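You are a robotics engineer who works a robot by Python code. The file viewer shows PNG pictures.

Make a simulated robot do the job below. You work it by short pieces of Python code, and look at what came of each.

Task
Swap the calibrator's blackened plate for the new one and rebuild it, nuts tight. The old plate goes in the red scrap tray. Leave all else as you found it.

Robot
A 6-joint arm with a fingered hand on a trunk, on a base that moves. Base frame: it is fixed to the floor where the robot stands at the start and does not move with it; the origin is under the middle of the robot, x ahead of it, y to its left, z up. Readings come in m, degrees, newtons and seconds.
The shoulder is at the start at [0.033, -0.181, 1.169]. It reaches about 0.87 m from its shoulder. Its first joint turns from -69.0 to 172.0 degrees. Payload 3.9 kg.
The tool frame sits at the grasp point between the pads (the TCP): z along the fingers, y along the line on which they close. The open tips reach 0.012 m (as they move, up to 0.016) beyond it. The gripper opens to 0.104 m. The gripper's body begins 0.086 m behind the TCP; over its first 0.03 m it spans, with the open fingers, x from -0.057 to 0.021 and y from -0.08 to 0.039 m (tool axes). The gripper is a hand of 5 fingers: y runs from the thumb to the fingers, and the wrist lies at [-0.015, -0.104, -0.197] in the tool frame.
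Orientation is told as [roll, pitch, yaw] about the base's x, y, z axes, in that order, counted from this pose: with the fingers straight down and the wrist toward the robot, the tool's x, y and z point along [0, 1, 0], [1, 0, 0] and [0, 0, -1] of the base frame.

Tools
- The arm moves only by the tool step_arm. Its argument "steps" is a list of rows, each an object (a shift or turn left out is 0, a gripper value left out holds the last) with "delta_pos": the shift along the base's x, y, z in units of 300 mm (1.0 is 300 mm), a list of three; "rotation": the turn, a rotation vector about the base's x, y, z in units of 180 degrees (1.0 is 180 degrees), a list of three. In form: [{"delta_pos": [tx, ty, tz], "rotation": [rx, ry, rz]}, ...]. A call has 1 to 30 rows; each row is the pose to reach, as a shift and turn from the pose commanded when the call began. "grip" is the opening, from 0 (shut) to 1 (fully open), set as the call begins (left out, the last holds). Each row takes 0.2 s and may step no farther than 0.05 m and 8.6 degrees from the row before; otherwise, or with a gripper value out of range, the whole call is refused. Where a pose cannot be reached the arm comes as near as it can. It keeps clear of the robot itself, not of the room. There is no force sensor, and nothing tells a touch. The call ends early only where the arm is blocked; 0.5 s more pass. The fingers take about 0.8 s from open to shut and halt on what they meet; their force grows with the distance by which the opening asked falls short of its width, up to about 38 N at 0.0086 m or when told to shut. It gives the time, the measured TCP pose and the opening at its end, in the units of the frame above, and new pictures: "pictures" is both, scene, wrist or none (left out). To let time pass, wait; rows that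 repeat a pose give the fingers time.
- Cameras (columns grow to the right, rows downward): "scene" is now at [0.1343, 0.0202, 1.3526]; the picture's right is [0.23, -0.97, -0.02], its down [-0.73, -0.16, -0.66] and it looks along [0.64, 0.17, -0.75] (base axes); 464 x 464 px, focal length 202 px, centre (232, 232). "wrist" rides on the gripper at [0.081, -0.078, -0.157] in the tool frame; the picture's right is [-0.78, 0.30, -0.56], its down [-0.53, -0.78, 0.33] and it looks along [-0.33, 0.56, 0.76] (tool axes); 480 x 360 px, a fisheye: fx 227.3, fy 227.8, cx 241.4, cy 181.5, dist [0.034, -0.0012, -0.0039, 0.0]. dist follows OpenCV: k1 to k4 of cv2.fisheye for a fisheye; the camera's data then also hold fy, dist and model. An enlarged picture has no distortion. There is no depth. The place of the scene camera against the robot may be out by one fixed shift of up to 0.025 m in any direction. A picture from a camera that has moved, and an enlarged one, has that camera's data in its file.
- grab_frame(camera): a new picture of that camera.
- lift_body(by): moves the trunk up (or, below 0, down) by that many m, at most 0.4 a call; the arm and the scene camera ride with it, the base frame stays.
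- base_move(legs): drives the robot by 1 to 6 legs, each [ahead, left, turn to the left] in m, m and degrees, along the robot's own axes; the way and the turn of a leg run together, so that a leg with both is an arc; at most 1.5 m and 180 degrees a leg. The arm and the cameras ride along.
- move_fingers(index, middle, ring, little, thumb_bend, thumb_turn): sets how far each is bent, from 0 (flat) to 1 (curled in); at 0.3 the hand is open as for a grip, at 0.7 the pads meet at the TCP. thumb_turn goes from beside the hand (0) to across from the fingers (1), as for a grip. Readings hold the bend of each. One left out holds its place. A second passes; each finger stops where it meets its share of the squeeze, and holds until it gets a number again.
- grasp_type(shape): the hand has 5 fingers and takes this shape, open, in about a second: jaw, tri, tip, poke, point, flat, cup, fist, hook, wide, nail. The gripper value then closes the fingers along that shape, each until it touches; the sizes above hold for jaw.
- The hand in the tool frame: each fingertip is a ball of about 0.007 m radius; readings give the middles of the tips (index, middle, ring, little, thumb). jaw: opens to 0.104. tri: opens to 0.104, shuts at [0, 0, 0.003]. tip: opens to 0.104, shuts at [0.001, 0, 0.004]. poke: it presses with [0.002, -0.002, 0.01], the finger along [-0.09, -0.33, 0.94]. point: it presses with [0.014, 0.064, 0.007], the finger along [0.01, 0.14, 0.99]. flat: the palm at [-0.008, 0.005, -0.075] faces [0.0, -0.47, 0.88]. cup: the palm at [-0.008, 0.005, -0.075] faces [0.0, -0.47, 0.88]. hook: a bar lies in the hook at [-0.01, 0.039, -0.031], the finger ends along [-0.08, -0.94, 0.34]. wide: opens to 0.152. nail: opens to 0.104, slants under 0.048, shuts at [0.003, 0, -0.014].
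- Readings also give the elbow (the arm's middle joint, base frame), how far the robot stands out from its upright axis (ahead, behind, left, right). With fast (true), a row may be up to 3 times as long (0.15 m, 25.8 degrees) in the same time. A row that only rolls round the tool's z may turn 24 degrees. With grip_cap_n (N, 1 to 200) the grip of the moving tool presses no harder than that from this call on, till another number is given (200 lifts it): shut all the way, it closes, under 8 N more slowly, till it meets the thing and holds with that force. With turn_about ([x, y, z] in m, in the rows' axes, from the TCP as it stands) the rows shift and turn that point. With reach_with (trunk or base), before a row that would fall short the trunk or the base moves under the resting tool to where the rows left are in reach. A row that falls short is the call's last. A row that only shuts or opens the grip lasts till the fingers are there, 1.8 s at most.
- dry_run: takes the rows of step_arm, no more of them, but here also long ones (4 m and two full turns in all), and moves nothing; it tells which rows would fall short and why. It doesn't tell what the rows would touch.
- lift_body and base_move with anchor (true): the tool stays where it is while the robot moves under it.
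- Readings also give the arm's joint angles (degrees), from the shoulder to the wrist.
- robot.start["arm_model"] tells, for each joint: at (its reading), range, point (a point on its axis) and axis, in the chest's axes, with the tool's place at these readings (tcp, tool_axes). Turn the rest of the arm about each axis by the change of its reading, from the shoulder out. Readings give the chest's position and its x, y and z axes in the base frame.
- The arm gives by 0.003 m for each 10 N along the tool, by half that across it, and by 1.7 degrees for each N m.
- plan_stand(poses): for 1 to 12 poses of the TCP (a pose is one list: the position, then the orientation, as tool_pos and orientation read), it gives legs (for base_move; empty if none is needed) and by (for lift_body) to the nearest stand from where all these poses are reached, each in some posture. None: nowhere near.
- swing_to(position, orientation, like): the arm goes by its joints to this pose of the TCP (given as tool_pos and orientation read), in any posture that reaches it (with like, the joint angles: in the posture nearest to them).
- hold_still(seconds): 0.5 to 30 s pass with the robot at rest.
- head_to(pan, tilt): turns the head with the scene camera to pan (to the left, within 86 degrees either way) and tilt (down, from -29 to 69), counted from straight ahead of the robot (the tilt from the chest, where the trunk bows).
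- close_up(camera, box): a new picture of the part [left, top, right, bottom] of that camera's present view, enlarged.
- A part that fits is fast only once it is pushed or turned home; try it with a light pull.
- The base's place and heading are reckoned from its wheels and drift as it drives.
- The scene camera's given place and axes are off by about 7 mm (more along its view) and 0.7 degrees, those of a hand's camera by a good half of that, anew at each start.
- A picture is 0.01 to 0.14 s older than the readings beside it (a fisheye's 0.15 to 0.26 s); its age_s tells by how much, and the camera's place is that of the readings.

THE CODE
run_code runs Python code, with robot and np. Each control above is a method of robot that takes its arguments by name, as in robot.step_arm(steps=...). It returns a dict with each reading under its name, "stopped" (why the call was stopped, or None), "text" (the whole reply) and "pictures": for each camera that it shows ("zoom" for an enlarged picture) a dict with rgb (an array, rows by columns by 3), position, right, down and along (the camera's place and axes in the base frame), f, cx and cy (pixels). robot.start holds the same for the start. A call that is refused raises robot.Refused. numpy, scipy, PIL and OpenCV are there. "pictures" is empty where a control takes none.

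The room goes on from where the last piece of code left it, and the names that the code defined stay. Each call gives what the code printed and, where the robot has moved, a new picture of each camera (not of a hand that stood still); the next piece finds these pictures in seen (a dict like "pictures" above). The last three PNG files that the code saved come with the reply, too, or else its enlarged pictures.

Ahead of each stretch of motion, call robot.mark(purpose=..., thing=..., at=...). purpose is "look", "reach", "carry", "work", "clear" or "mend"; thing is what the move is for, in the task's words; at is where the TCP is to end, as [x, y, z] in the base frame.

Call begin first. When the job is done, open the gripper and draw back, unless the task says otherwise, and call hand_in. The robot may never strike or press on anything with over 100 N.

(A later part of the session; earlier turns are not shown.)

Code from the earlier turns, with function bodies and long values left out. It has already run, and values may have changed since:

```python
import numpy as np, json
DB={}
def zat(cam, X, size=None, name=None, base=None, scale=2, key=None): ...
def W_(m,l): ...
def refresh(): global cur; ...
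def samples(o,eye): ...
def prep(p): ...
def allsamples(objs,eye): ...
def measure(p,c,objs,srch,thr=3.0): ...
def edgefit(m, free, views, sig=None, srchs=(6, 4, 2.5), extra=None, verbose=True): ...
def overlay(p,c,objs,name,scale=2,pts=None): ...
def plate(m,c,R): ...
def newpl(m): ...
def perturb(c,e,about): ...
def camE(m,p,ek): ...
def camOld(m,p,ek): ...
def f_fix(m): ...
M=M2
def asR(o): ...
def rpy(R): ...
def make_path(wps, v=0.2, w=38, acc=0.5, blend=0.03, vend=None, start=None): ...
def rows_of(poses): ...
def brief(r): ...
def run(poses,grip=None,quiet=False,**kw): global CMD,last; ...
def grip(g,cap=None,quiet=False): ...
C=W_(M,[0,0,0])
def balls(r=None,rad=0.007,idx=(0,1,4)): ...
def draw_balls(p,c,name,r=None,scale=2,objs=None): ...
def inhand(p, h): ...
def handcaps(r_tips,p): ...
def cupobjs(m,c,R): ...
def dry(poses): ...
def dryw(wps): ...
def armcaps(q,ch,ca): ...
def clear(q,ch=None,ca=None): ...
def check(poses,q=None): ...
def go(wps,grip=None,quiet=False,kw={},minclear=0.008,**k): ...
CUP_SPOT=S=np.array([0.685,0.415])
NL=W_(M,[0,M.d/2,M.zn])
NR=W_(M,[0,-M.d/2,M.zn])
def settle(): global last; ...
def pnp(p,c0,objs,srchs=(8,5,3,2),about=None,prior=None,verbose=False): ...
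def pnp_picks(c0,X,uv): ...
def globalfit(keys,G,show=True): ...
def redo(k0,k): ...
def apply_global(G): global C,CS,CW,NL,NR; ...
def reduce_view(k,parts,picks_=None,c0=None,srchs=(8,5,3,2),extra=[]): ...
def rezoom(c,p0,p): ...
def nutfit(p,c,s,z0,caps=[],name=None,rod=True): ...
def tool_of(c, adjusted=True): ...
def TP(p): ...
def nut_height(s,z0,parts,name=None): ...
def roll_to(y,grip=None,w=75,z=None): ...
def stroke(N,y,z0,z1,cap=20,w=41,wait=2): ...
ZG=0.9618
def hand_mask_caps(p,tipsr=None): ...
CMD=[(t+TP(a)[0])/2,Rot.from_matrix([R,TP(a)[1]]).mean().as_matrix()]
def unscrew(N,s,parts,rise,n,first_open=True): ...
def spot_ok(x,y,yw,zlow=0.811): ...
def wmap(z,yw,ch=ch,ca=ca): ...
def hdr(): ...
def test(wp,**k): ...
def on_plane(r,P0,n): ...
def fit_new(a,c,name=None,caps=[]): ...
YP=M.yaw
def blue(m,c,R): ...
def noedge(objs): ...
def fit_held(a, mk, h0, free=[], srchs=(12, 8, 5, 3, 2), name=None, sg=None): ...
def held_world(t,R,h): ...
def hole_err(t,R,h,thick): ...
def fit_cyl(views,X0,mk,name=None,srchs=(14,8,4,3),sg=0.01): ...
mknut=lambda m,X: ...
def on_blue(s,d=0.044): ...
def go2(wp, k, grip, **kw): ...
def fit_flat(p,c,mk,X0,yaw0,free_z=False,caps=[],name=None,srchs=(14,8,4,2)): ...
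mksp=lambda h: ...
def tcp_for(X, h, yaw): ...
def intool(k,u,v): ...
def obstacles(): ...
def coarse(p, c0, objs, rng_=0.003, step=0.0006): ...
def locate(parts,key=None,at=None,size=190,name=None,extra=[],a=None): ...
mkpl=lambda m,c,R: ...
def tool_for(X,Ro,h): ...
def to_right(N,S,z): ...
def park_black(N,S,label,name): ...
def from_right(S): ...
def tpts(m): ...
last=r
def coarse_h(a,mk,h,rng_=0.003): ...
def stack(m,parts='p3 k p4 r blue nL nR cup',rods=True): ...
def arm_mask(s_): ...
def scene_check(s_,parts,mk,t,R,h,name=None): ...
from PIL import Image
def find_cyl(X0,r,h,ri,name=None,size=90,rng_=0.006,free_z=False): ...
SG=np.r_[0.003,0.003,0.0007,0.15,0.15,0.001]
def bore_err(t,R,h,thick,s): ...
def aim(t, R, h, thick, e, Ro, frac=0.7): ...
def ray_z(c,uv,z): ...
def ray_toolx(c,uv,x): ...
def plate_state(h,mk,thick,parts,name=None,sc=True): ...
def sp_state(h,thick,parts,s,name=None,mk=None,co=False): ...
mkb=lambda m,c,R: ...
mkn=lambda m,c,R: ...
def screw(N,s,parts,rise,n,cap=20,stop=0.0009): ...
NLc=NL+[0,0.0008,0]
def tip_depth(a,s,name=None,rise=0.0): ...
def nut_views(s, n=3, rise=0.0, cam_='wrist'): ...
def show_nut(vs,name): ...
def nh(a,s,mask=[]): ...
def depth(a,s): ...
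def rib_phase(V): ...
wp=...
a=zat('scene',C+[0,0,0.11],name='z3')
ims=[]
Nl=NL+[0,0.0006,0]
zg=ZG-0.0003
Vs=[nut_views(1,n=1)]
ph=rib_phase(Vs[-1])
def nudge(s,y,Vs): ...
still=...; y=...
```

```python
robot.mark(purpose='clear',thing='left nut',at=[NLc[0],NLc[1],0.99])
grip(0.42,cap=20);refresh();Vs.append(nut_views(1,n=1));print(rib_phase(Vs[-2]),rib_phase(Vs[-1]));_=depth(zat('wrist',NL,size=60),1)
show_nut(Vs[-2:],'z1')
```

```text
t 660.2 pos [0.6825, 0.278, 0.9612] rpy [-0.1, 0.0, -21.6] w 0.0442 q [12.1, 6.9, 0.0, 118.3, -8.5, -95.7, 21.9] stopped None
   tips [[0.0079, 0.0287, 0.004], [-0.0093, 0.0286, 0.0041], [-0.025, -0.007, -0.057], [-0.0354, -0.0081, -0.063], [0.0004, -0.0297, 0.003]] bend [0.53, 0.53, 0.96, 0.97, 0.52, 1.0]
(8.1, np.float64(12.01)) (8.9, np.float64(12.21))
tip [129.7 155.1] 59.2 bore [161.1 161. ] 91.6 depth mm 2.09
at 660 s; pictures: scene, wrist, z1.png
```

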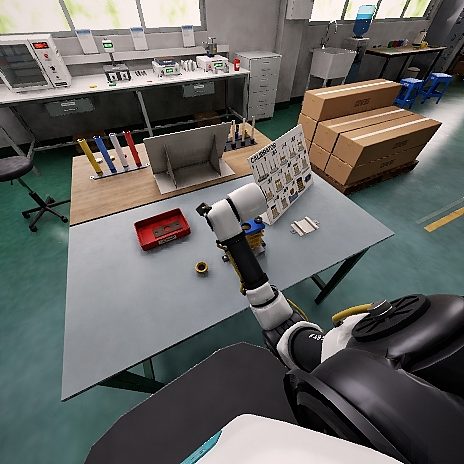

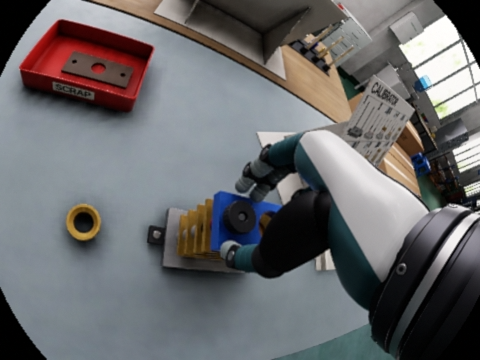

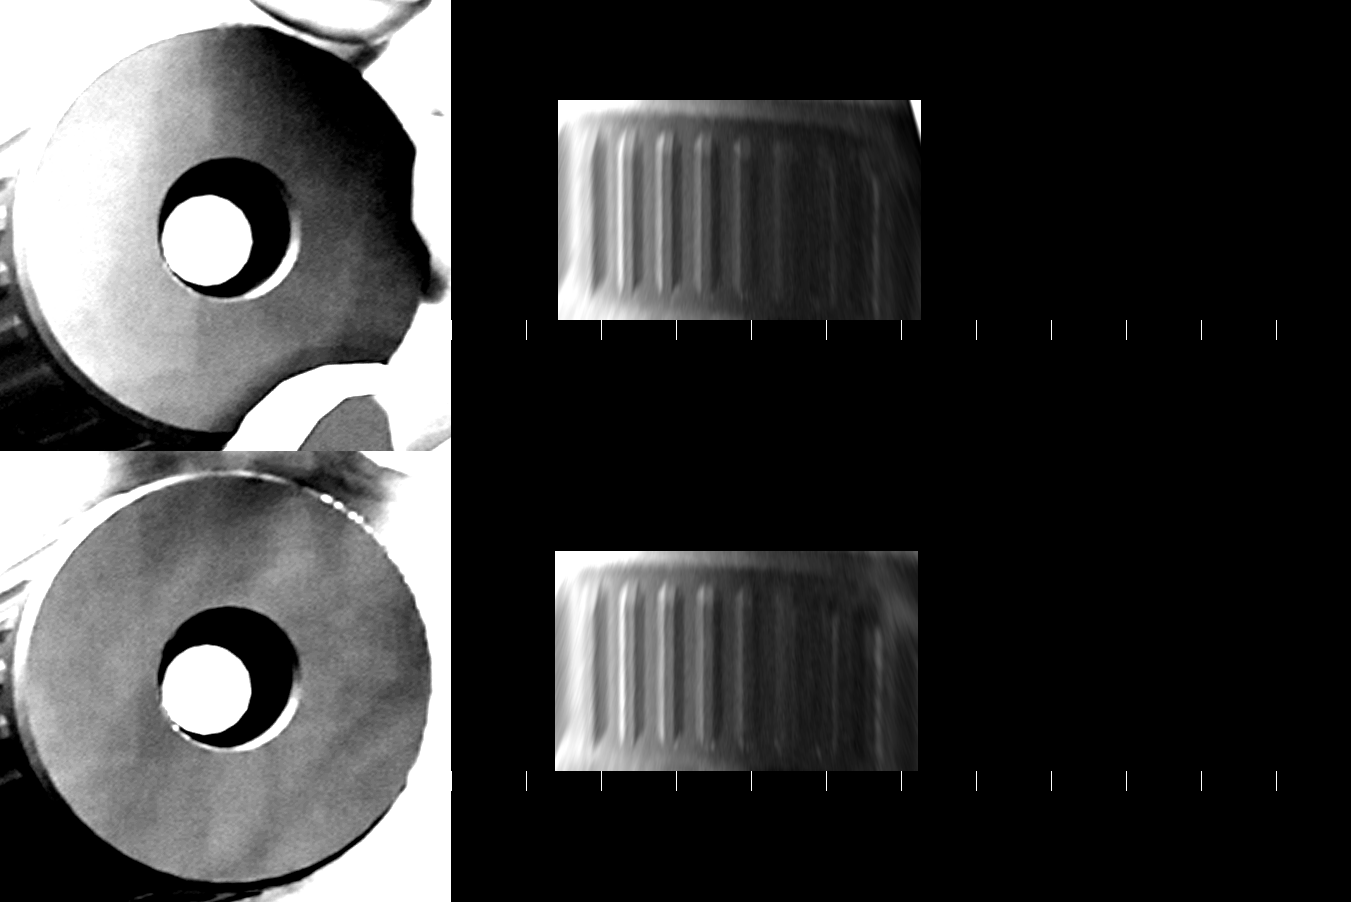

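```python
robot.mark(purpose='mend',thing='right nut',at=[NR[0],NR[1],ZG])
Nr=NR+[0,0.0006,0]
wp=[([CMD[0][0],CMD[0][1],0.988],-20,0.09),([0.682,0.233,0.99],30),([Nr[0],Nr[1],0.988],80),([Nr[0],Nr[1],zg],84,0.05)]
print(test(wp,blend=[0.008,0.02,0.005],w=41))
go(wp,blend=[0.008,0.02,0.005],w=41);settle();refresh()
Vr=[nut_views(-1,n=1)];print('open',rib_phase(Vr[-1]));_=depth(zat('wrist',NR,size=60),-1)
grip(0,cap=30)
y=84
for i in range(4):
    y-=12;d,f=nudge(-1,y,Vr)
    if f[2,0]<-7.5 or f[2,1]>-14: break
show_nut(Vr[-4:],'z1');b=zat('wrist',CMD[0],size=80,name='z2');_=depth(zat('wrist',NR,size=60),-1)
```

```text
('every row is in reach', {'margin': 9.8, 'maxstep': 11.1, 'n': 18, 'q': [27.0, 44.0, 0.0, 86.0, 81.0, -105.0, -71.0], 'stack': (0.057, 'palm'), 'table': (0.166, 'upper'), 'card': (0.113, 'palm'), 'rodL': (0.056, 'palm'), 'rodR': (0.045, 'palm')})
t 664.2 pos [0.678, 0.1866, 0.9623] rpy [0.2, -0.4, 84.0] w 0.0441 q [27.0, 44.2, 0.0, 86.6, 81.6, -105.3, -70.1] stopped None
open (3.9, np.float64(0.66))
tip [126.9 158. ] 58.3 bore [165.3 152.9] 91.6 depth mm 2.51
t 666.3 pos [0.6779, 0.1868, 0.9622] rpy [0.2, -0.4, 83.9] w 0.0201 q [27.0, 44.2, 0.0, 86.7, 81.5, -105.2, -70.1] stopped None
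   tips [[0.009, 0.0166, 0.0036], [-0.0093, 0.0177, 0.0034], [-0.0252, -0.0075, -0.0576], [-0.0358, -0.0082, -0.0644], [0.0001, -0.017, 0.002]] bend [0.63, 0.63, 0.97, 0.98, 0.61, 1.0]
yaw [0.3, -0.2, 72.2] pos [0.6776, 0.1866, 0.9623] phase (8.3, np.float64(1.12)) nut moved -10.6 x [ 9.4 -9.3  0.1] y [ 15.5  17.7 -17. ] z [4.1 3.4 2. ]
yaw [0.3, -0.4, 60.3] pos [0.6783, 0.1875, 0.961] phase (1.7, np.float64(1.66)) nut moved -6.6 x [  8.8 -10.2  -1.2] y [ 14.7  16.6 -17.1] z [4.2 4.2 2.7]
yaw [0.3, -0.4, 48.4] pos [0.6786, 0.1874, 0.9611] phase (7.0, np.float64(1.43)) nut moved -9.7 x [  9.6 -10.2  -0.2] y [ 16.1  16.6 -17.5] z [3.9 4.2 1.8]
yaw [0.3, -0.3, 36.4] pos [0.6787, 0.1876, 0.9612] phase (9.8, np.float64(3.08)) nut moved -12.2 x [  9.6 -10.2  -0.2] y [ 16.1  16.6 -17.5] z [3.9 4.2 1.8]
tip [122.3 160.1] 58.7 bore [162.4 158.3] 92.9 depth mm 2.61
at 672 s; pictures: scene, wrist, z1.png, z2.png
```

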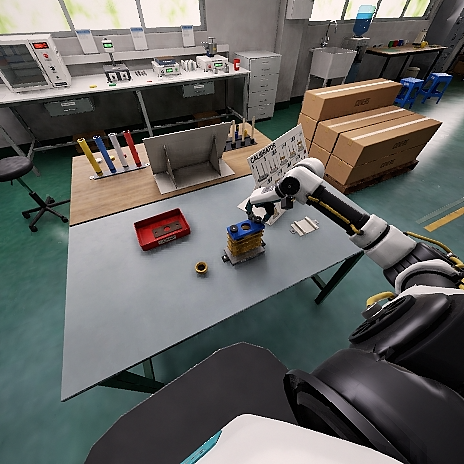

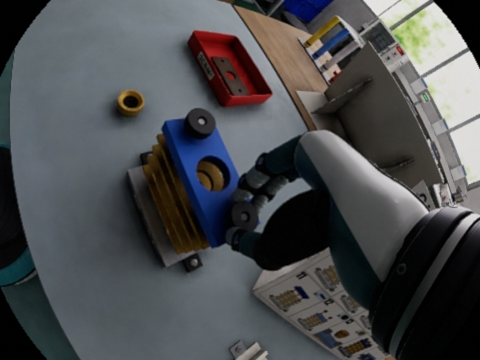

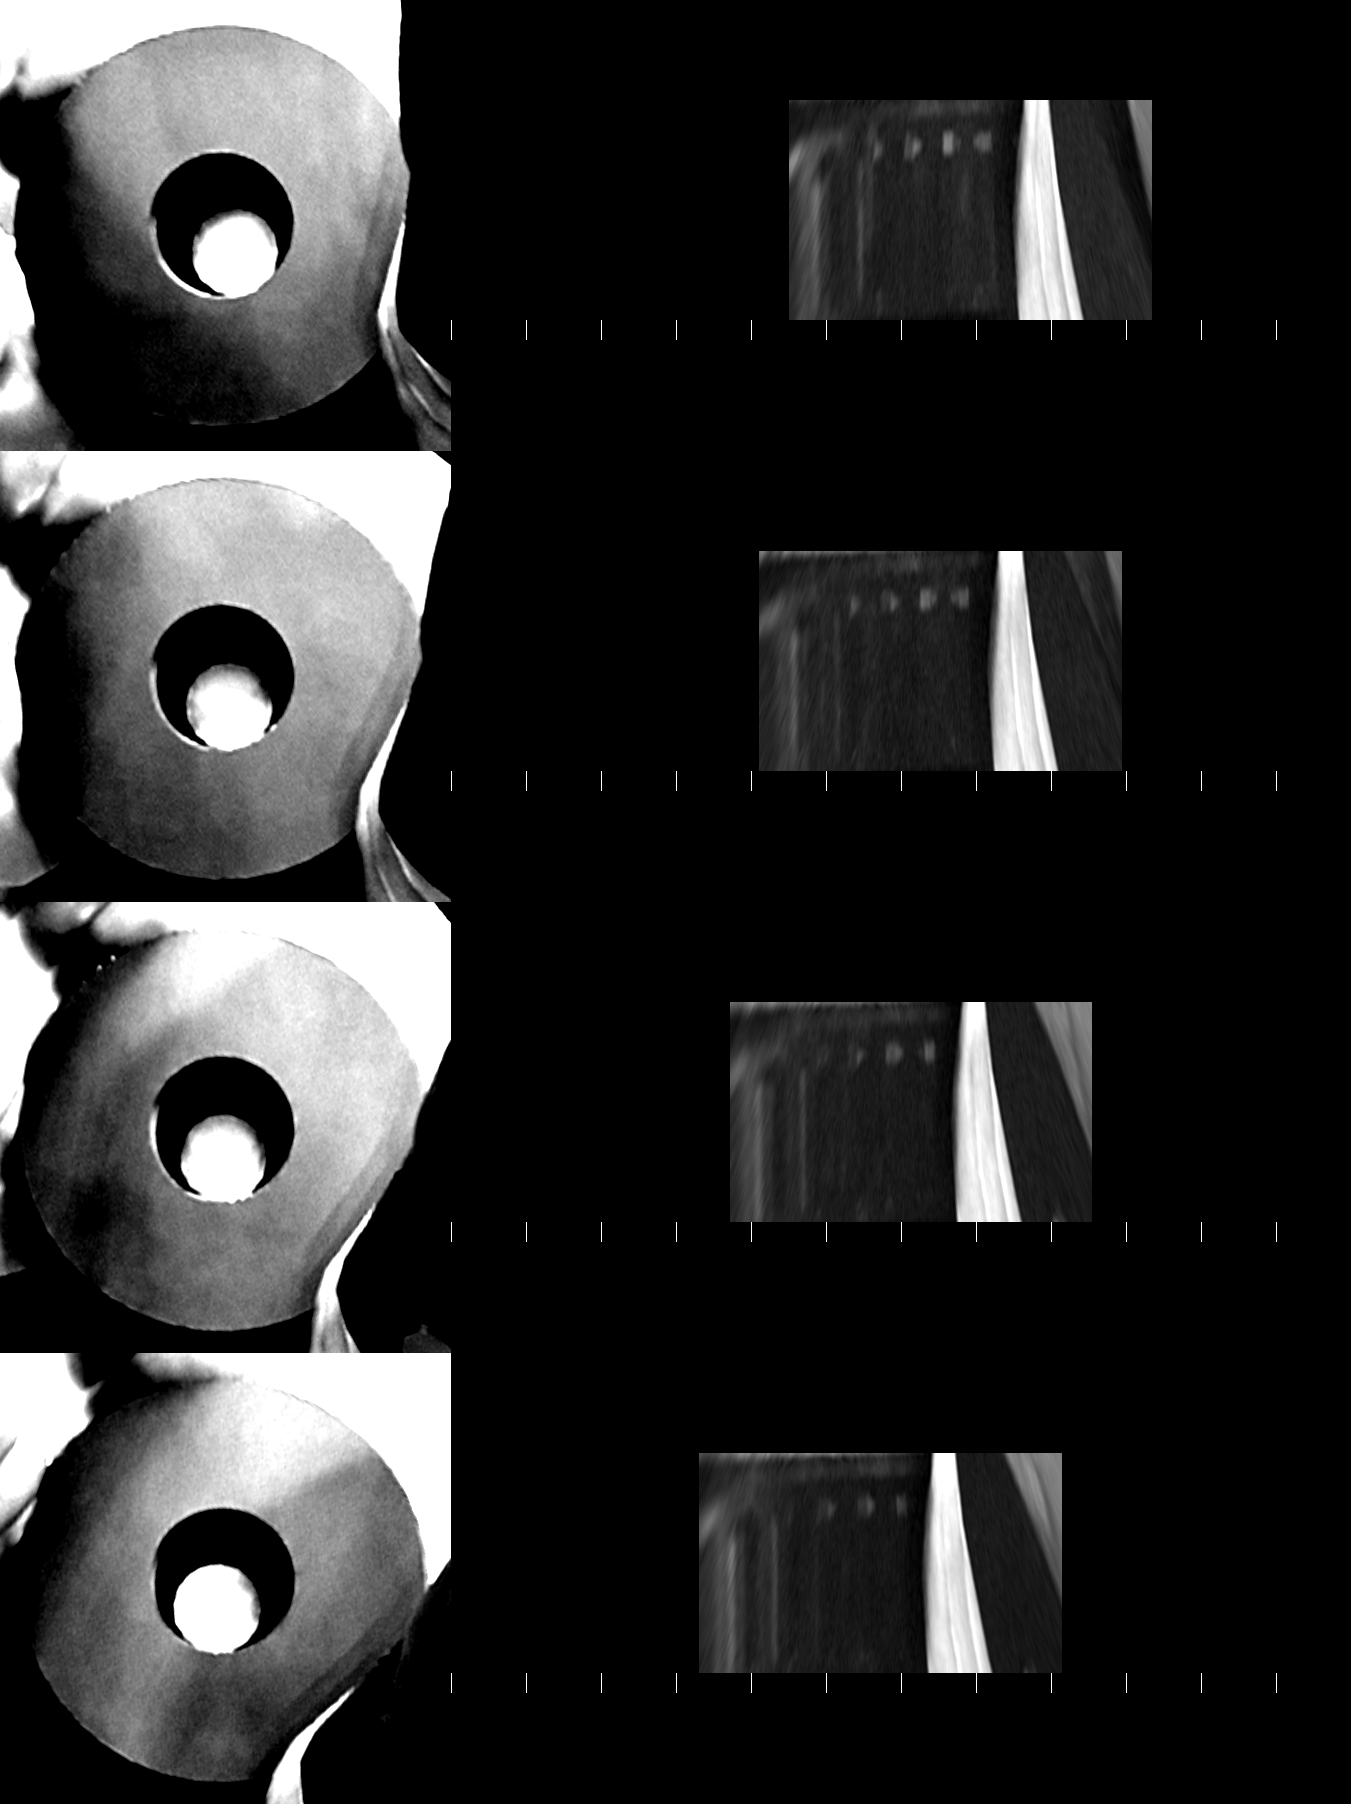

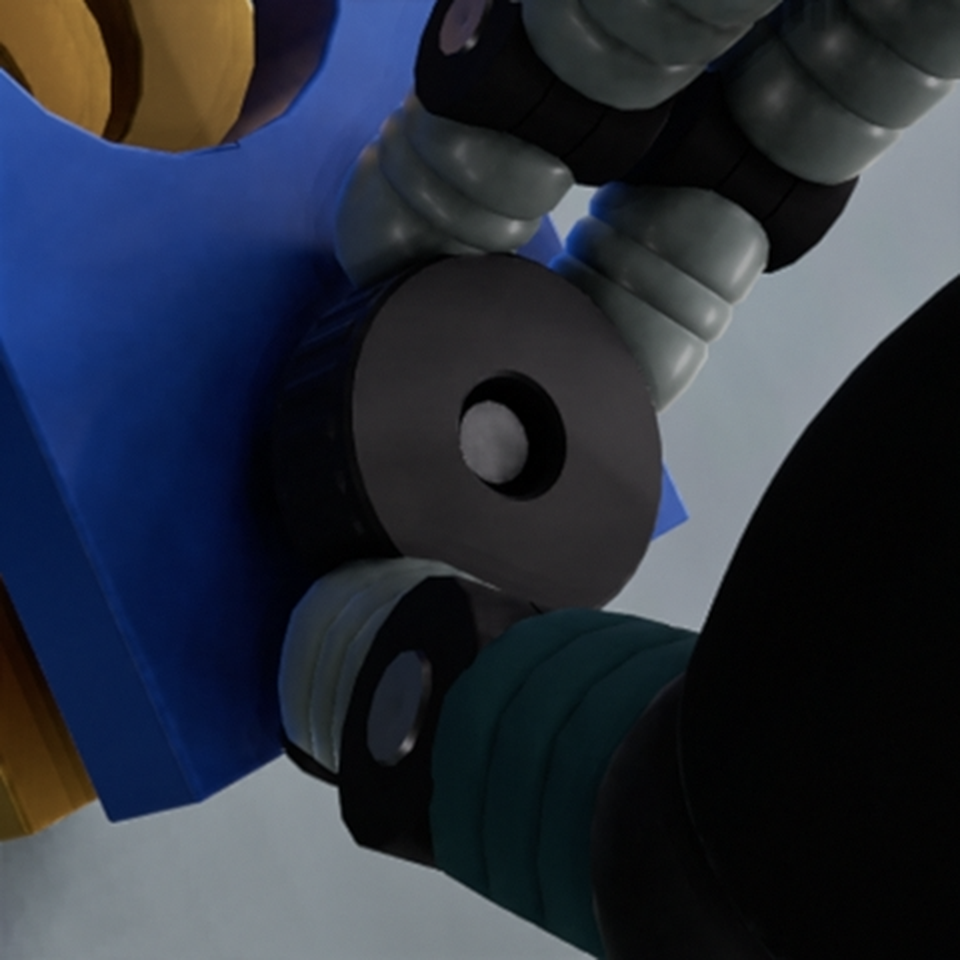

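```python
still=0
while y>-70:
    y-=12;d,f=nudge(-1,y,Vr)
    still=still+1 if d>-2.5 else 0
    if f[2,0]<-7.5 or f[2,1]>-14.5 or still>=3 or np.linalg.norm(np.array(last['tool_pos'])[:2]-Nr[:2])>0.006: break
show_nut(Vr[-4:],'z1');b=zat('wrist',CMD[0],size=80,name='z2');_=depth(zat('wrist',NR,size=60),-1)
```

```text
yaw [0.4, 0.0, 24.5] pos [0.6782, 0.1884, 0.9618] phase (1.2, np.float64(4.3)) nut moved -8.6 x [  9.6 -10.2  -0.5] y [ 16.1  17.1 -17.2] z [3.9 3.3 1.8]
yaw [0.2, -0.2, 12.3] pos [0.678, 0.1877, 0.9609] phase (13.1, np.float64(6.85)) nut moved -3.1 x [ 9.6 -9.8  0.7] y [ 16.1  15.7 -16.9] z [3.9 2.8 2. ]
yaw [0.2, -0.2, 0.6] pos [0.6776, 0.1895, 0.9608] phase (13.8, np.float64(7.98)) nut moved 0.7 x [ 9.1 -8.9 -3.1] y [ 14.6  16.7 -16.5] z [3.9 4.1 2.2]
yaw [0.3, -0.2, -11.4] pos [0.6779, 0.1891, 0.9608] phase (1.1, np.float64(10.47)) nut moved -12.7 x [ 9.1 -8.9 -2. ] y [ 14.6  16.7 -17.3] z [3.9 4.1 1.1]
yaw [0.2, -0.2, -23.2] pos [0.6786, 0.1885, 0.9612] phase (0.1, np.float64(10.14)) nut moved -1.0 x [  7.1 -10.6   0.3] y [ 15.4  15.  -17.5] z [3.8 2.7 1.6]
yaw [0.4, -0.2, -35.3] pos [0.679, 0.1889, 0.9612] phase (6.9, np.float64(10.13)) nut moved -8.2 x [ 7.1 -9.9 -1.1] y [ 15.4  15.9 -18.6] z [3.8 4.5 1.9]
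yaw [0.0, 0.0, -47.4] pos [0.678, 0.1868, 0.9624] phase (0.6, np.float64(9.53)) nut moved -6.3 x [  4.3 -10.2  -1.1] y [ 17.4  14.3 -18.6] z [3.8 3.3 1.9]
yaw [0.2, -0.1, -58.9] pos [0.6788, 0.187, 0.9615] phase (14.2, np.float64(8.43)) nut moved -1.4 x [ 4.8 -8.7 -5.3] y [ 16.5  15.4 -17.9] z [3.4 3.7 0.8]
yaw [-0.4, 0.0, -71.8] pos [0.6735, 0.1849, 0.9604] phase (0.6, np.float64(6.36)) nut moved 1.4 x [ 9.1 -9.5 -3. ] y [ 16.5   9.3 -15.6] z [4.2 0.9 1.4]
tip [135.4 159.1] 59.1 bore [160.4 164.2] 90.6 depth mm 1.69
at 685 s; pictures: scene, wrist, z1.png, z2.png
```

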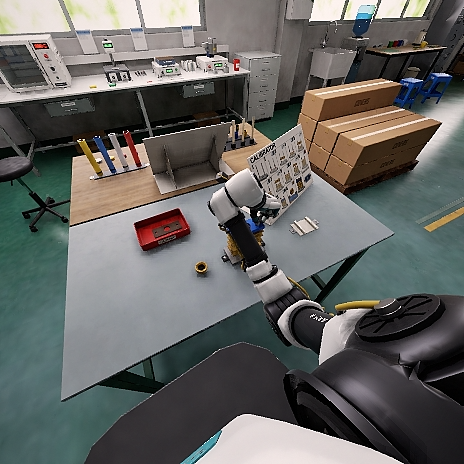

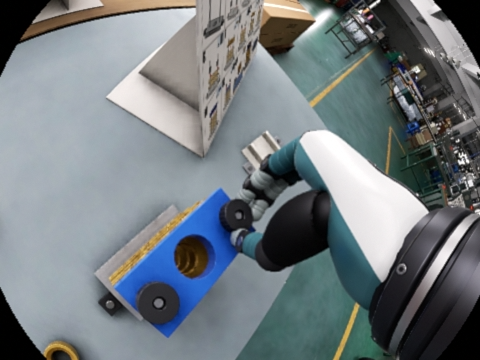

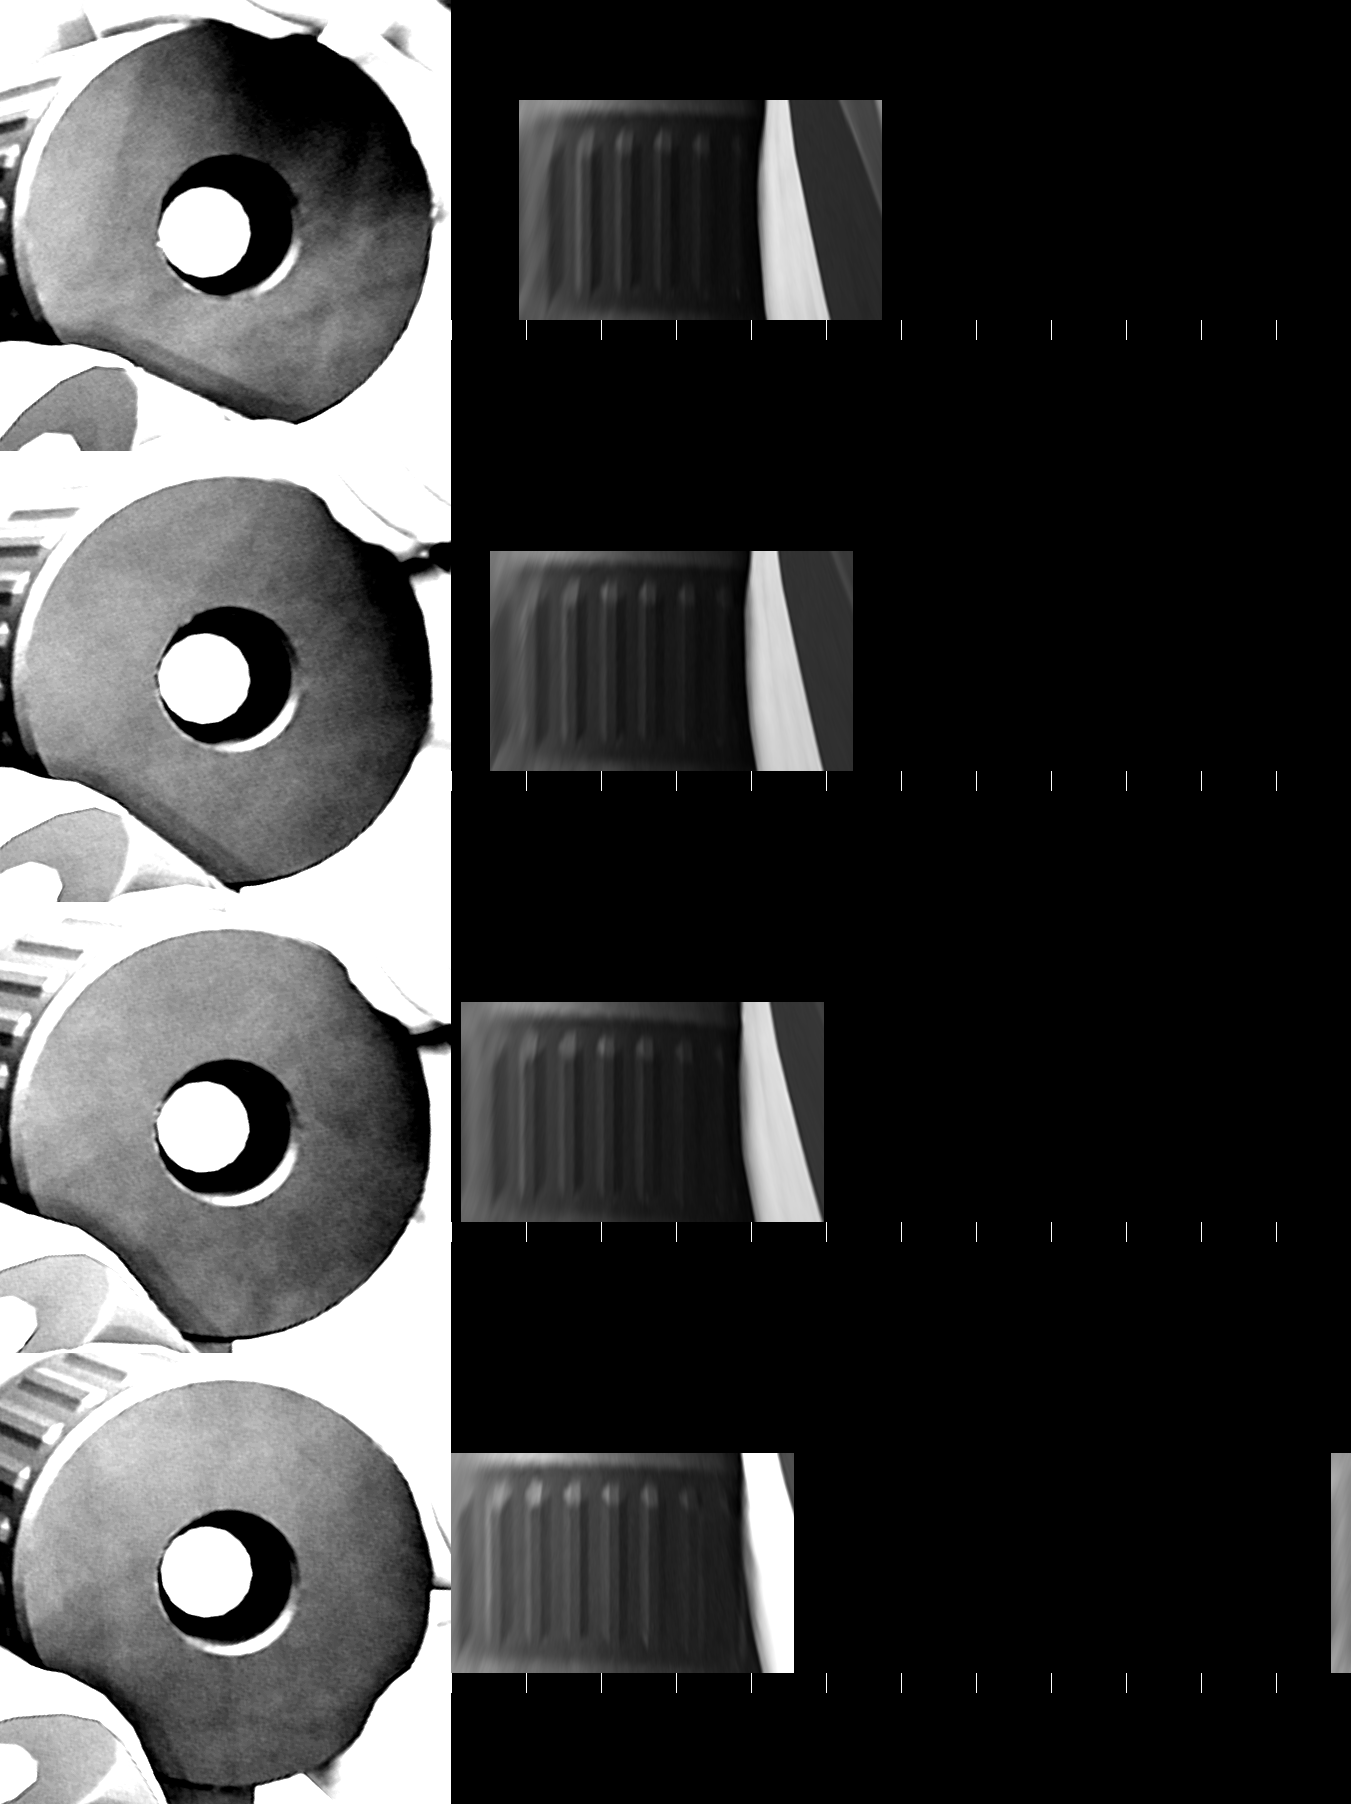

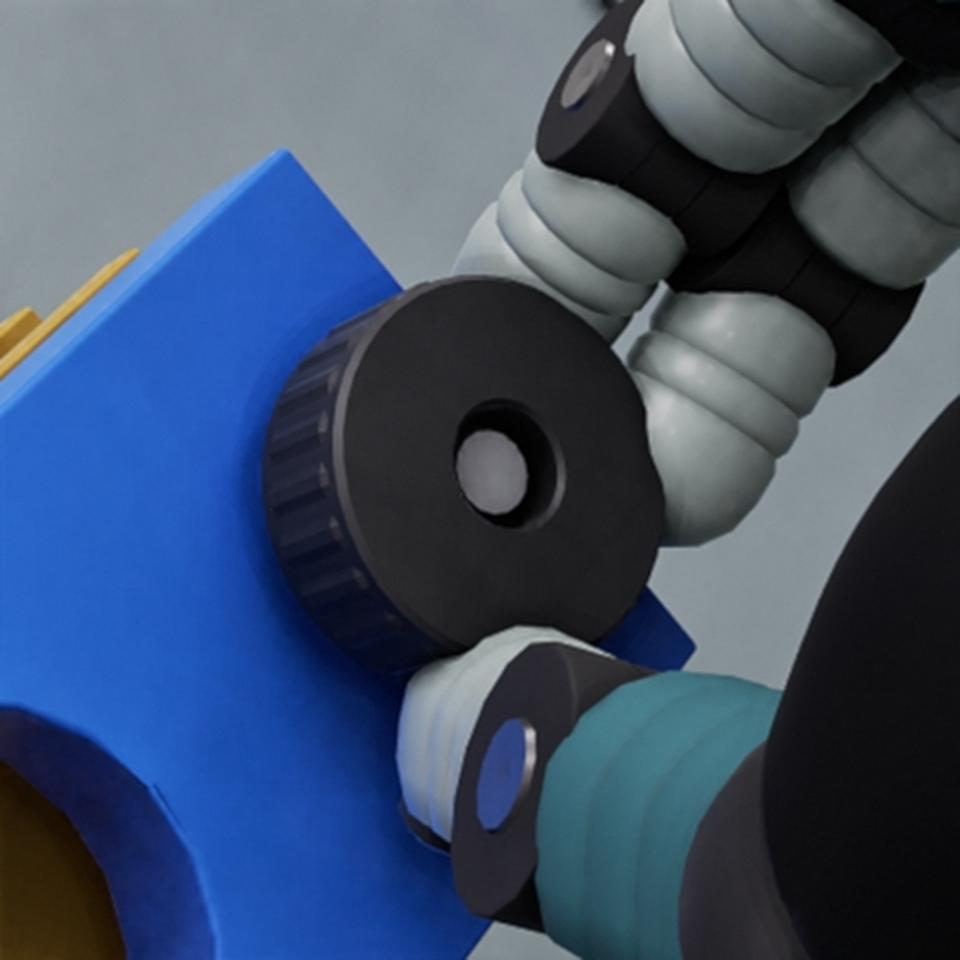

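```python
robot.mark(purpose='clear',thing='right nut',at=[NR[0],NR[1],0.99])
grip(0.42,cap=20);refresh();Vr.append(nut_views(-1,n=1));print(rib_phase(Vr[-2]),rib_phase(Vr[-1]))
for sz in (60,180): _=depth(zat('wrist',NR+[0,0.02*(sz>100),0],size=sz),-1)
show_nut(Vr[-2:],'z1')
S=CUP_SPOT;print(S)
wp=[([CMD[0][0],CMD[0][1],0.992],-68,0.09),([0.684,0.27,0.998],-10),([0.685,0.38,0.995],26),([S[0],S[1],0.90],37,0.15),([S[0],S[1],0.854],37,0.07)]
ps=make_path(wp,blend=[0.01,0.03,0.025,0.015],w=41);print(check(ps),dry(ps))
for p,R in ps: print(p,rpy(R).round(0))
```

```text
t 686.4 pos [0.6788, 0.1868, 0.9614] rpy [0.0, 0.2, -71.8] w 0.0439 q [19.5, 12.1, 0.0, 102.7, -24.8, -107.9, 61.4] stopped None
   tips [[0.0087, 0.03, 0.0042], [-0.0083, 0.0288, 0.0046], [-0.0248, -0.0064, -0.0563], [-0.0357, -0.0089, -0.0618], [0.0003, -0.03, 0.003]] bend [0.53, 0.53, 0.96, 0.97, 0.53, 1.0]
(0.6, np.float64(6.36)) (1.6, np.float64(6.34))
tip [125.4 160. ] 59.5 bore [151.8 165.3] 91.7 depth mm 1.76
tip [134.4 154. ] 61.0 bore [160.4 159.2] 90.6 depth mm 1.75
[0.685 0.415]
{'margin': 4.7, 'maxstep': 7.2, 'n': 21, 'q': [9.0, -1.0, 0.0, 107.0, 19.0, -84.0, -31.0], 'stack': (0.041, 'flange'), 'table': (0.097, 'palm'), 'card': (0.14, 'palm'), 'rodL': (0.052, 'flange'), 'rodR': (0.056, 'palm')} every row is in reach
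[0.678  0.1875 0.973 ] [  0.   0. -70.]
[0.6782 0.1901 0.9898] [  0.   0. -68.]
[0.6786 0.196  0.9926] [  0.   0. -62.]
[0.6794 0.2075 0.9935] [  0.   0. -54.]
[0.6803 0.2191 0.9943] [  0.   0. -46.]
[0.6811 0.2307 0.9951] [  0.   0. -38.]
[0.682  0.2422 0.996 ] [  0.   0. -30.]
[0.6827 0.2538 0.9967] [  0.   0. -21.]
[0.6833 0.2654 0.9971] [  0.   0. -13.]
[0.684  0.285  0.9974] [ 0.  0. -5.]
[0.6844 0.3099 0.9969] [0. 0. 3.]
[0.6846 0.3347 0.9962] [ 0.  0. 11.]
[0.6848 0.3595 0.9954] [ 0.  0. 19.]
[0.685  0.3786 0.9871] [ 0.  0. 26.]
[0.685  0.3925 0.9611] [ 0.  0. 30.]
[0.685  0.4028 0.9332] [ 0.  0. 33.]
[0.685  0.4122 0.9067] [ 0.  0. 36.]
[0.685  0.4148 0.8915] [ 0.  0. 37.]
[0.685  0.415  0.8776] [ 0.  0. 37.]
[0.685  0.415  0.8637] [ 0.  0. 37.]
[0.685 0.415 0.854] [ 0.  0. 37.]
at 686 s; pictures: scene, wrist, z1.png
```

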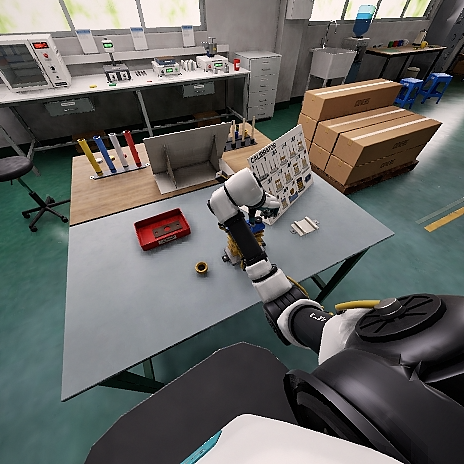

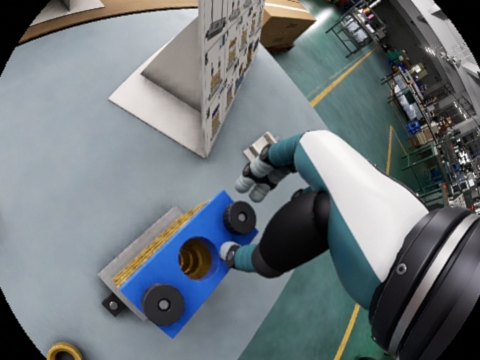

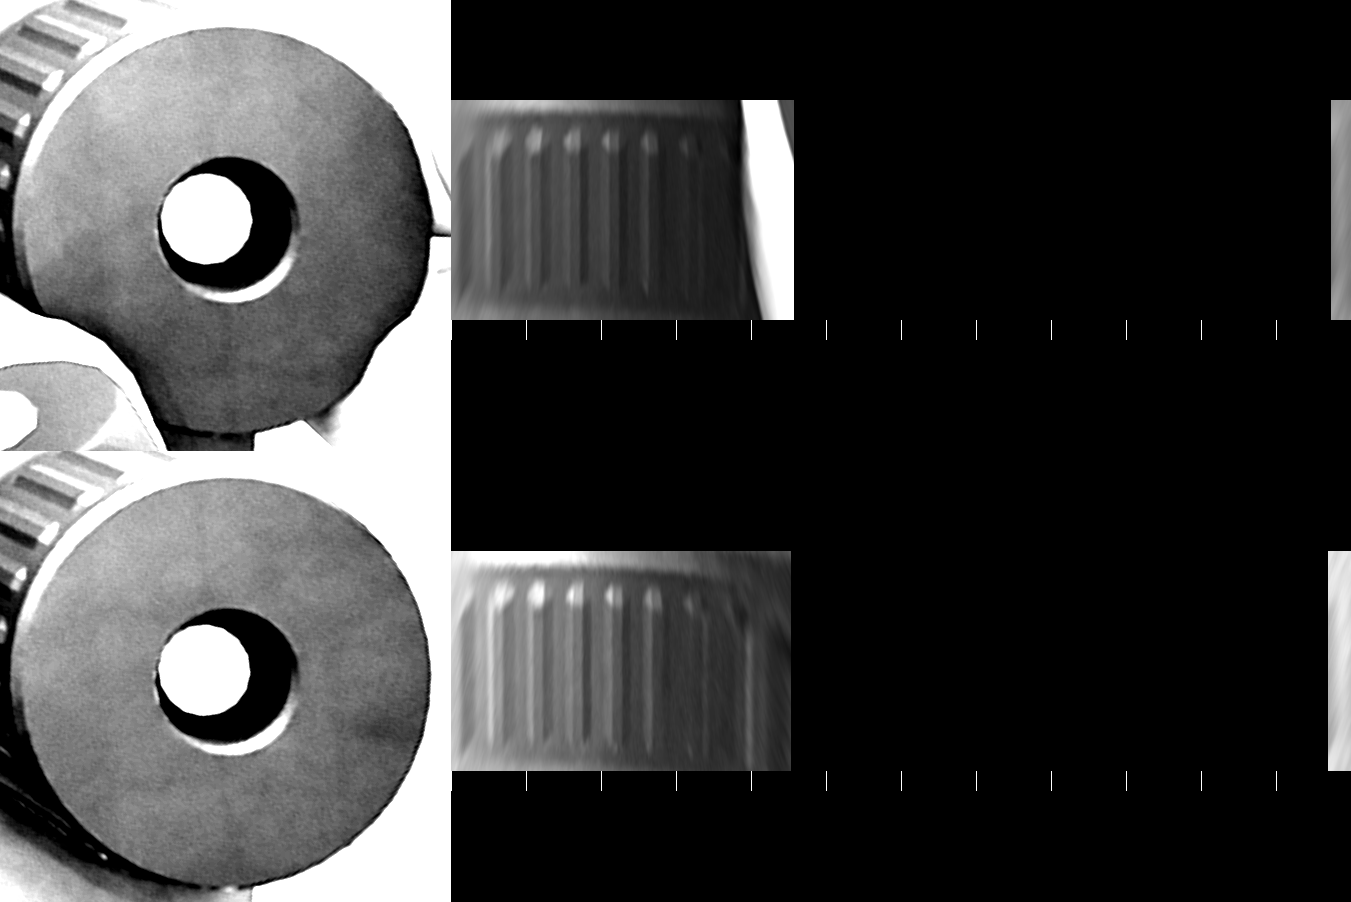

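```python
run(ps[:2],quiet=True)
robot.mark(purpose='reach',thing='brass cup',at=[S[0],S[1],0.8235])
run(ps[2:],grip=0.60);settle();refresh()
X,Xc=find_cyl(np.r_[S,0.8262],M.rc,0.0142,M.rci,'z1',size=110,free_z=True)
a=zat('scene',C+[0,0,0.11],name='z2');print('heights',nh(a,1),nh(a,-1))
for s in(1,-1): _=depth(a,s)
```

```text
t 691.6 pos [0.6842, 0.4139, 0.8558] rpy [0.3, 0.1, 37.2] w 0.0601 q [9.0, -1.0, 0.0, 107.1, 18.9, -84.2, -30.7] stopped None
edges [75] median px 0.30
found [0.6835 0.4112 0.8246] from the TCP reading [-0.0008 -0.0023 -0.0305] -> cmd [0.6842 0.4127 0.8235]
heights 0.0 0.65
tip [131.2 157.4] 60.7 bore [162.8 156.7] 83.8 depth mm 1.77
tip [120.1 160. ] 58.9 bore [166.1 163.5] 89.9 depth mm 2.30
at 692 s; pictures: scene, wrist, z1.png, z2.png
```

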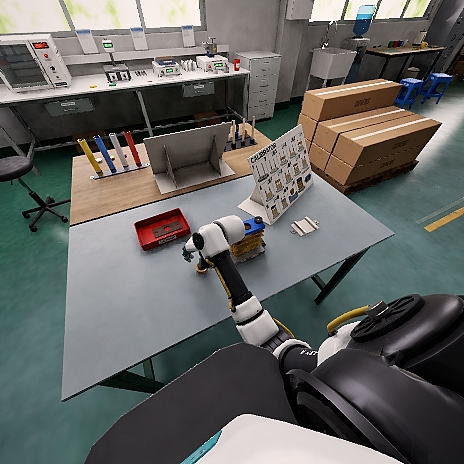

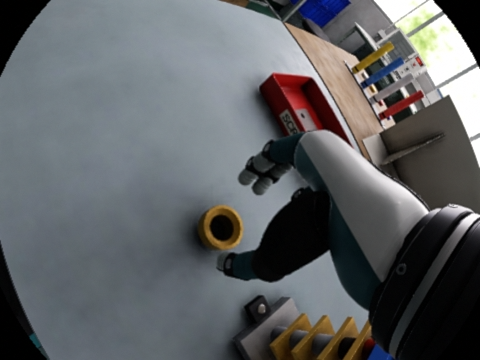

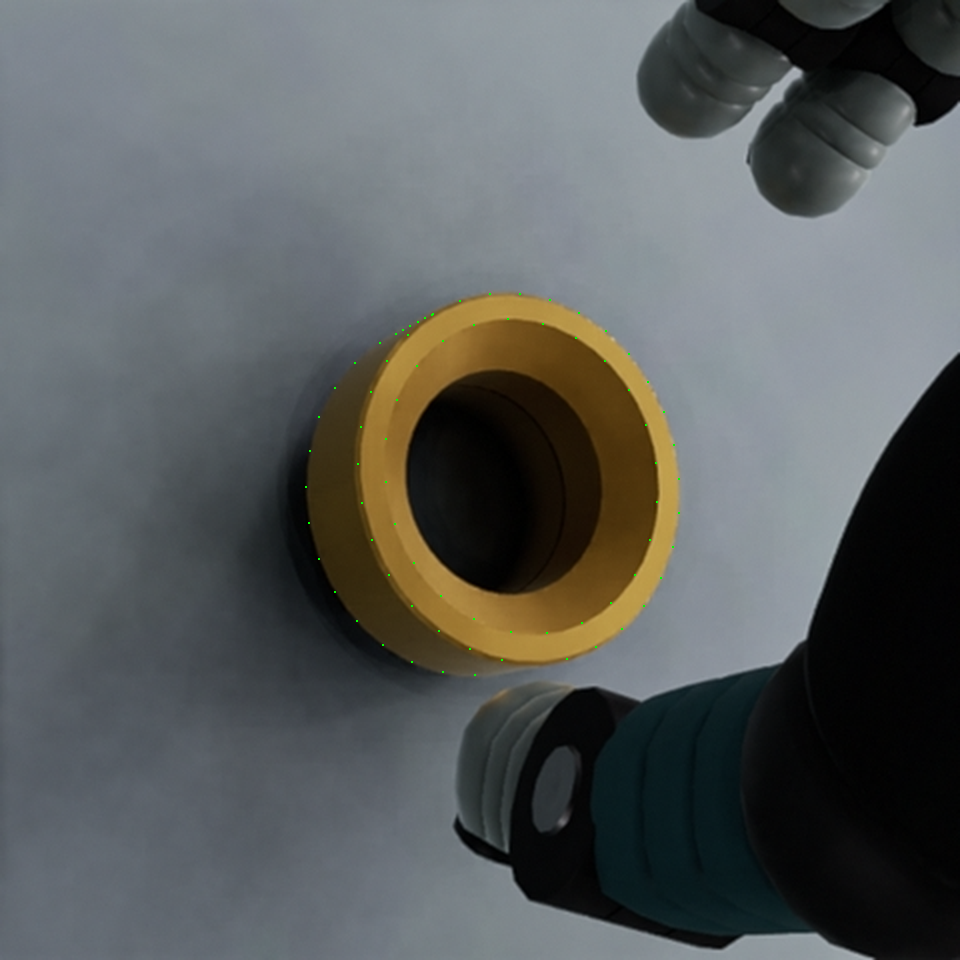

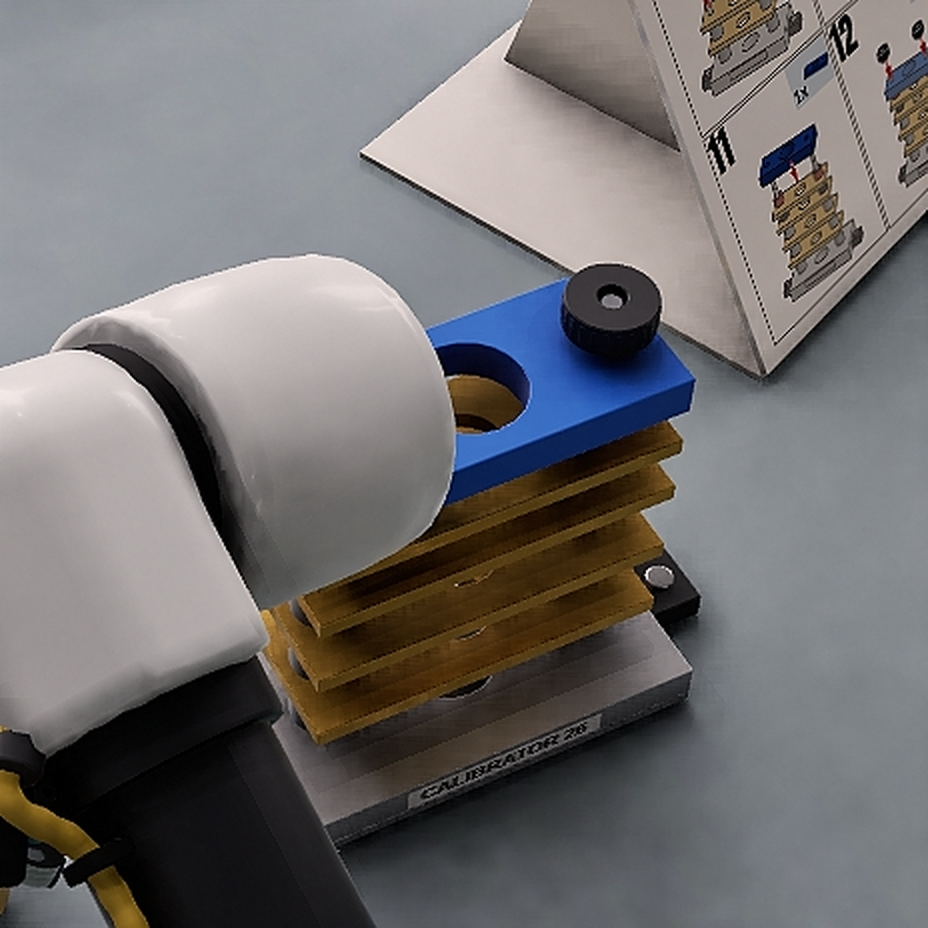

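```python
g=np.array([0.6845,0.4129,0.8218])
go([(g,37,0.05)])
grip(0,cap=10)
M['hsp']=0.0104
refresh();b=zat('wrist',CMD[0],size=110)
h0=coarse_h(b,cupobjs,[0,-0.0005,-0.002,0,0,0]);m=fit_held(b,cupobjs,h0,srchs=(8,5,3,2),name='z3',sg=SG);h=m.h.copy()
assert np.abs(h[:2]).max()<0.005 and last['gripper_width']>0.025
robot.mark(purpose='carry',thing='brass cup',at=[C[0],C[1],0.960])
tgt=tcp_for([C[0],C[1],0.9483+0.008+0.0246],h[:3]*[1,0.6,1],YP)+[0,0.001,0];print(tgt)
wp=[([g[0],g[1],0.90],37,0.12),([0.685,0.375,1.005],22,0.17),([tgt[0],tgt[1]+0.002,1.005],YP,0.15),(tgt,YP,0.06)]
print(test(wp,blend=[0.02,0.025,0.012]))
for p,R in make_path(wp,blend=[0.02,0.025,0.012]): print(p)
go(wp,blend=[0.02,0.025,0.012]);settle();refresh()
PB='p3 k p4 r blue nL nR'
def cup_state(h,name=None,co=False):
    b=zat('wrist',CMD[0],size=110)
    if co: h=coarse_h(b,cupobjs,h)
    m=fit_held(b,cupobjs,h,srchs=(8,5,3,2),name=name,sg=SG);h=m.h.copy()
    a,c,t,R=locate(PB,extra=noedge(cupobjs(M,*inhand(b,h))),name='z2' if name else None)
    cw,Ro=held_world(t,R,h);X=cw+Ro@[0,0,-0.0246];e=X-W_(M,[0,0,M.zb])
    print('spigot end against the hole mm',(e*1000).round(2),'lean',np.degrees(Ro[:2,2]).round(2));return h,e,Ro,t,R
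h,e,Ro,t,R=cup_state(h,'z1',True)
```

```text
t 693.2 pos [0.6842, 0.4147, 0.823] rpy [0.2, 0.1, 37.2] w 0.0601 q [7.7, -0.8, 0.0, 102.7, 19.4, -78.7, -32.6] stopped None
t 694.9 pos [0.6836, 0.4133, 0.821] rpy [0.2, 0.1, 37.2] w 0.0375 q [7.6, -0.7, 0.0, 102.6, 19.4, -78.6, -32.7] stopped None
   tips [[0.0094, 0.0237, 0.004], [-0.009, 0.0252, 0.0036], [-0.0255, -0.0073, -0.0599], [-0.036, -0.0083, -0.0659], [-0.0002, -0.0281, 0.0028]] bend [0.57, 0.57, 0.98, 0.99, 0.55, 1.0]
edges [63] median px 0.31
in hand mm [-1.12 -0.37 -2.97] deg [0.09 0.86 0.  ] {}
[0.6805 0.2352 0.9779]
('every row is in reach', {'margin': 10.7, 'maxstep': 7.0, 'n': 15, 'q': [7.0, 33.0, 0.0, 122.0, 25.0, -88.0, 22.0], 'stack': (0.031, 'flange'), 'table': (0.075, 'palm'), 'card': (0.147, 'palm'), 'rodL': (0.046, 'flange'), 'rodR': (0.064, 'palm')})
[0.6845 0.4129 0.8325]
[0.6845 0.4129 0.8548]
[0.6845 0.4129 0.8774]
[0.6845 0.4112 0.8999]
[0.6846 0.4027 0.9282]
[0.6848 0.3919 0.9583]
[0.6849 0.3805 0.9881]
[0.6844 0.3569 1.0045]
[0.6835 0.3287 1.005 ]
[0.6826 0.3005 1.005 ]
[0.6817 0.2723 1.005 ]
[0.6808 0.2459 1.0047]
[0.6805 0.2371 0.9974]
[0.6805 0.2358 0.9862]
[0.6805 0.2352 0.9779]
t 698.5 pos [0.6801, 0.2343, 0.9774] rpy [0.1, 0.0, -2.7] w 0.0361 q [6.9, 32.7, 0.0, 122.2, 24.4, -88.4, 21.4] stopped None
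edges [63] median px 0.42
in hand mm [-1.63 -0.08 -1.86] deg [-1.19 -0.64 -0.  ] {}
pnp n 529 med 0.36 shift mm [ 0.94 -0.67 -2.59] deg [ 0.31  0.47 -0.09]
tool by stack [0.6815 0.233  0.9747] [ 0.26  0.39 -2.58] | by camera reading [0.6797 0.2334 0.9773] [-0.03 -0.09 -2.49] | cmd [0.6805 0.2352 0.9779] [ 0.    0.   -2.83]
spigot end against the hole mm [ 1.41 -1.89  3.59] lean [-0.78  0.42]
at 699 s; pictures: scene, wrist, z3.png, z1.png, z2.png
```

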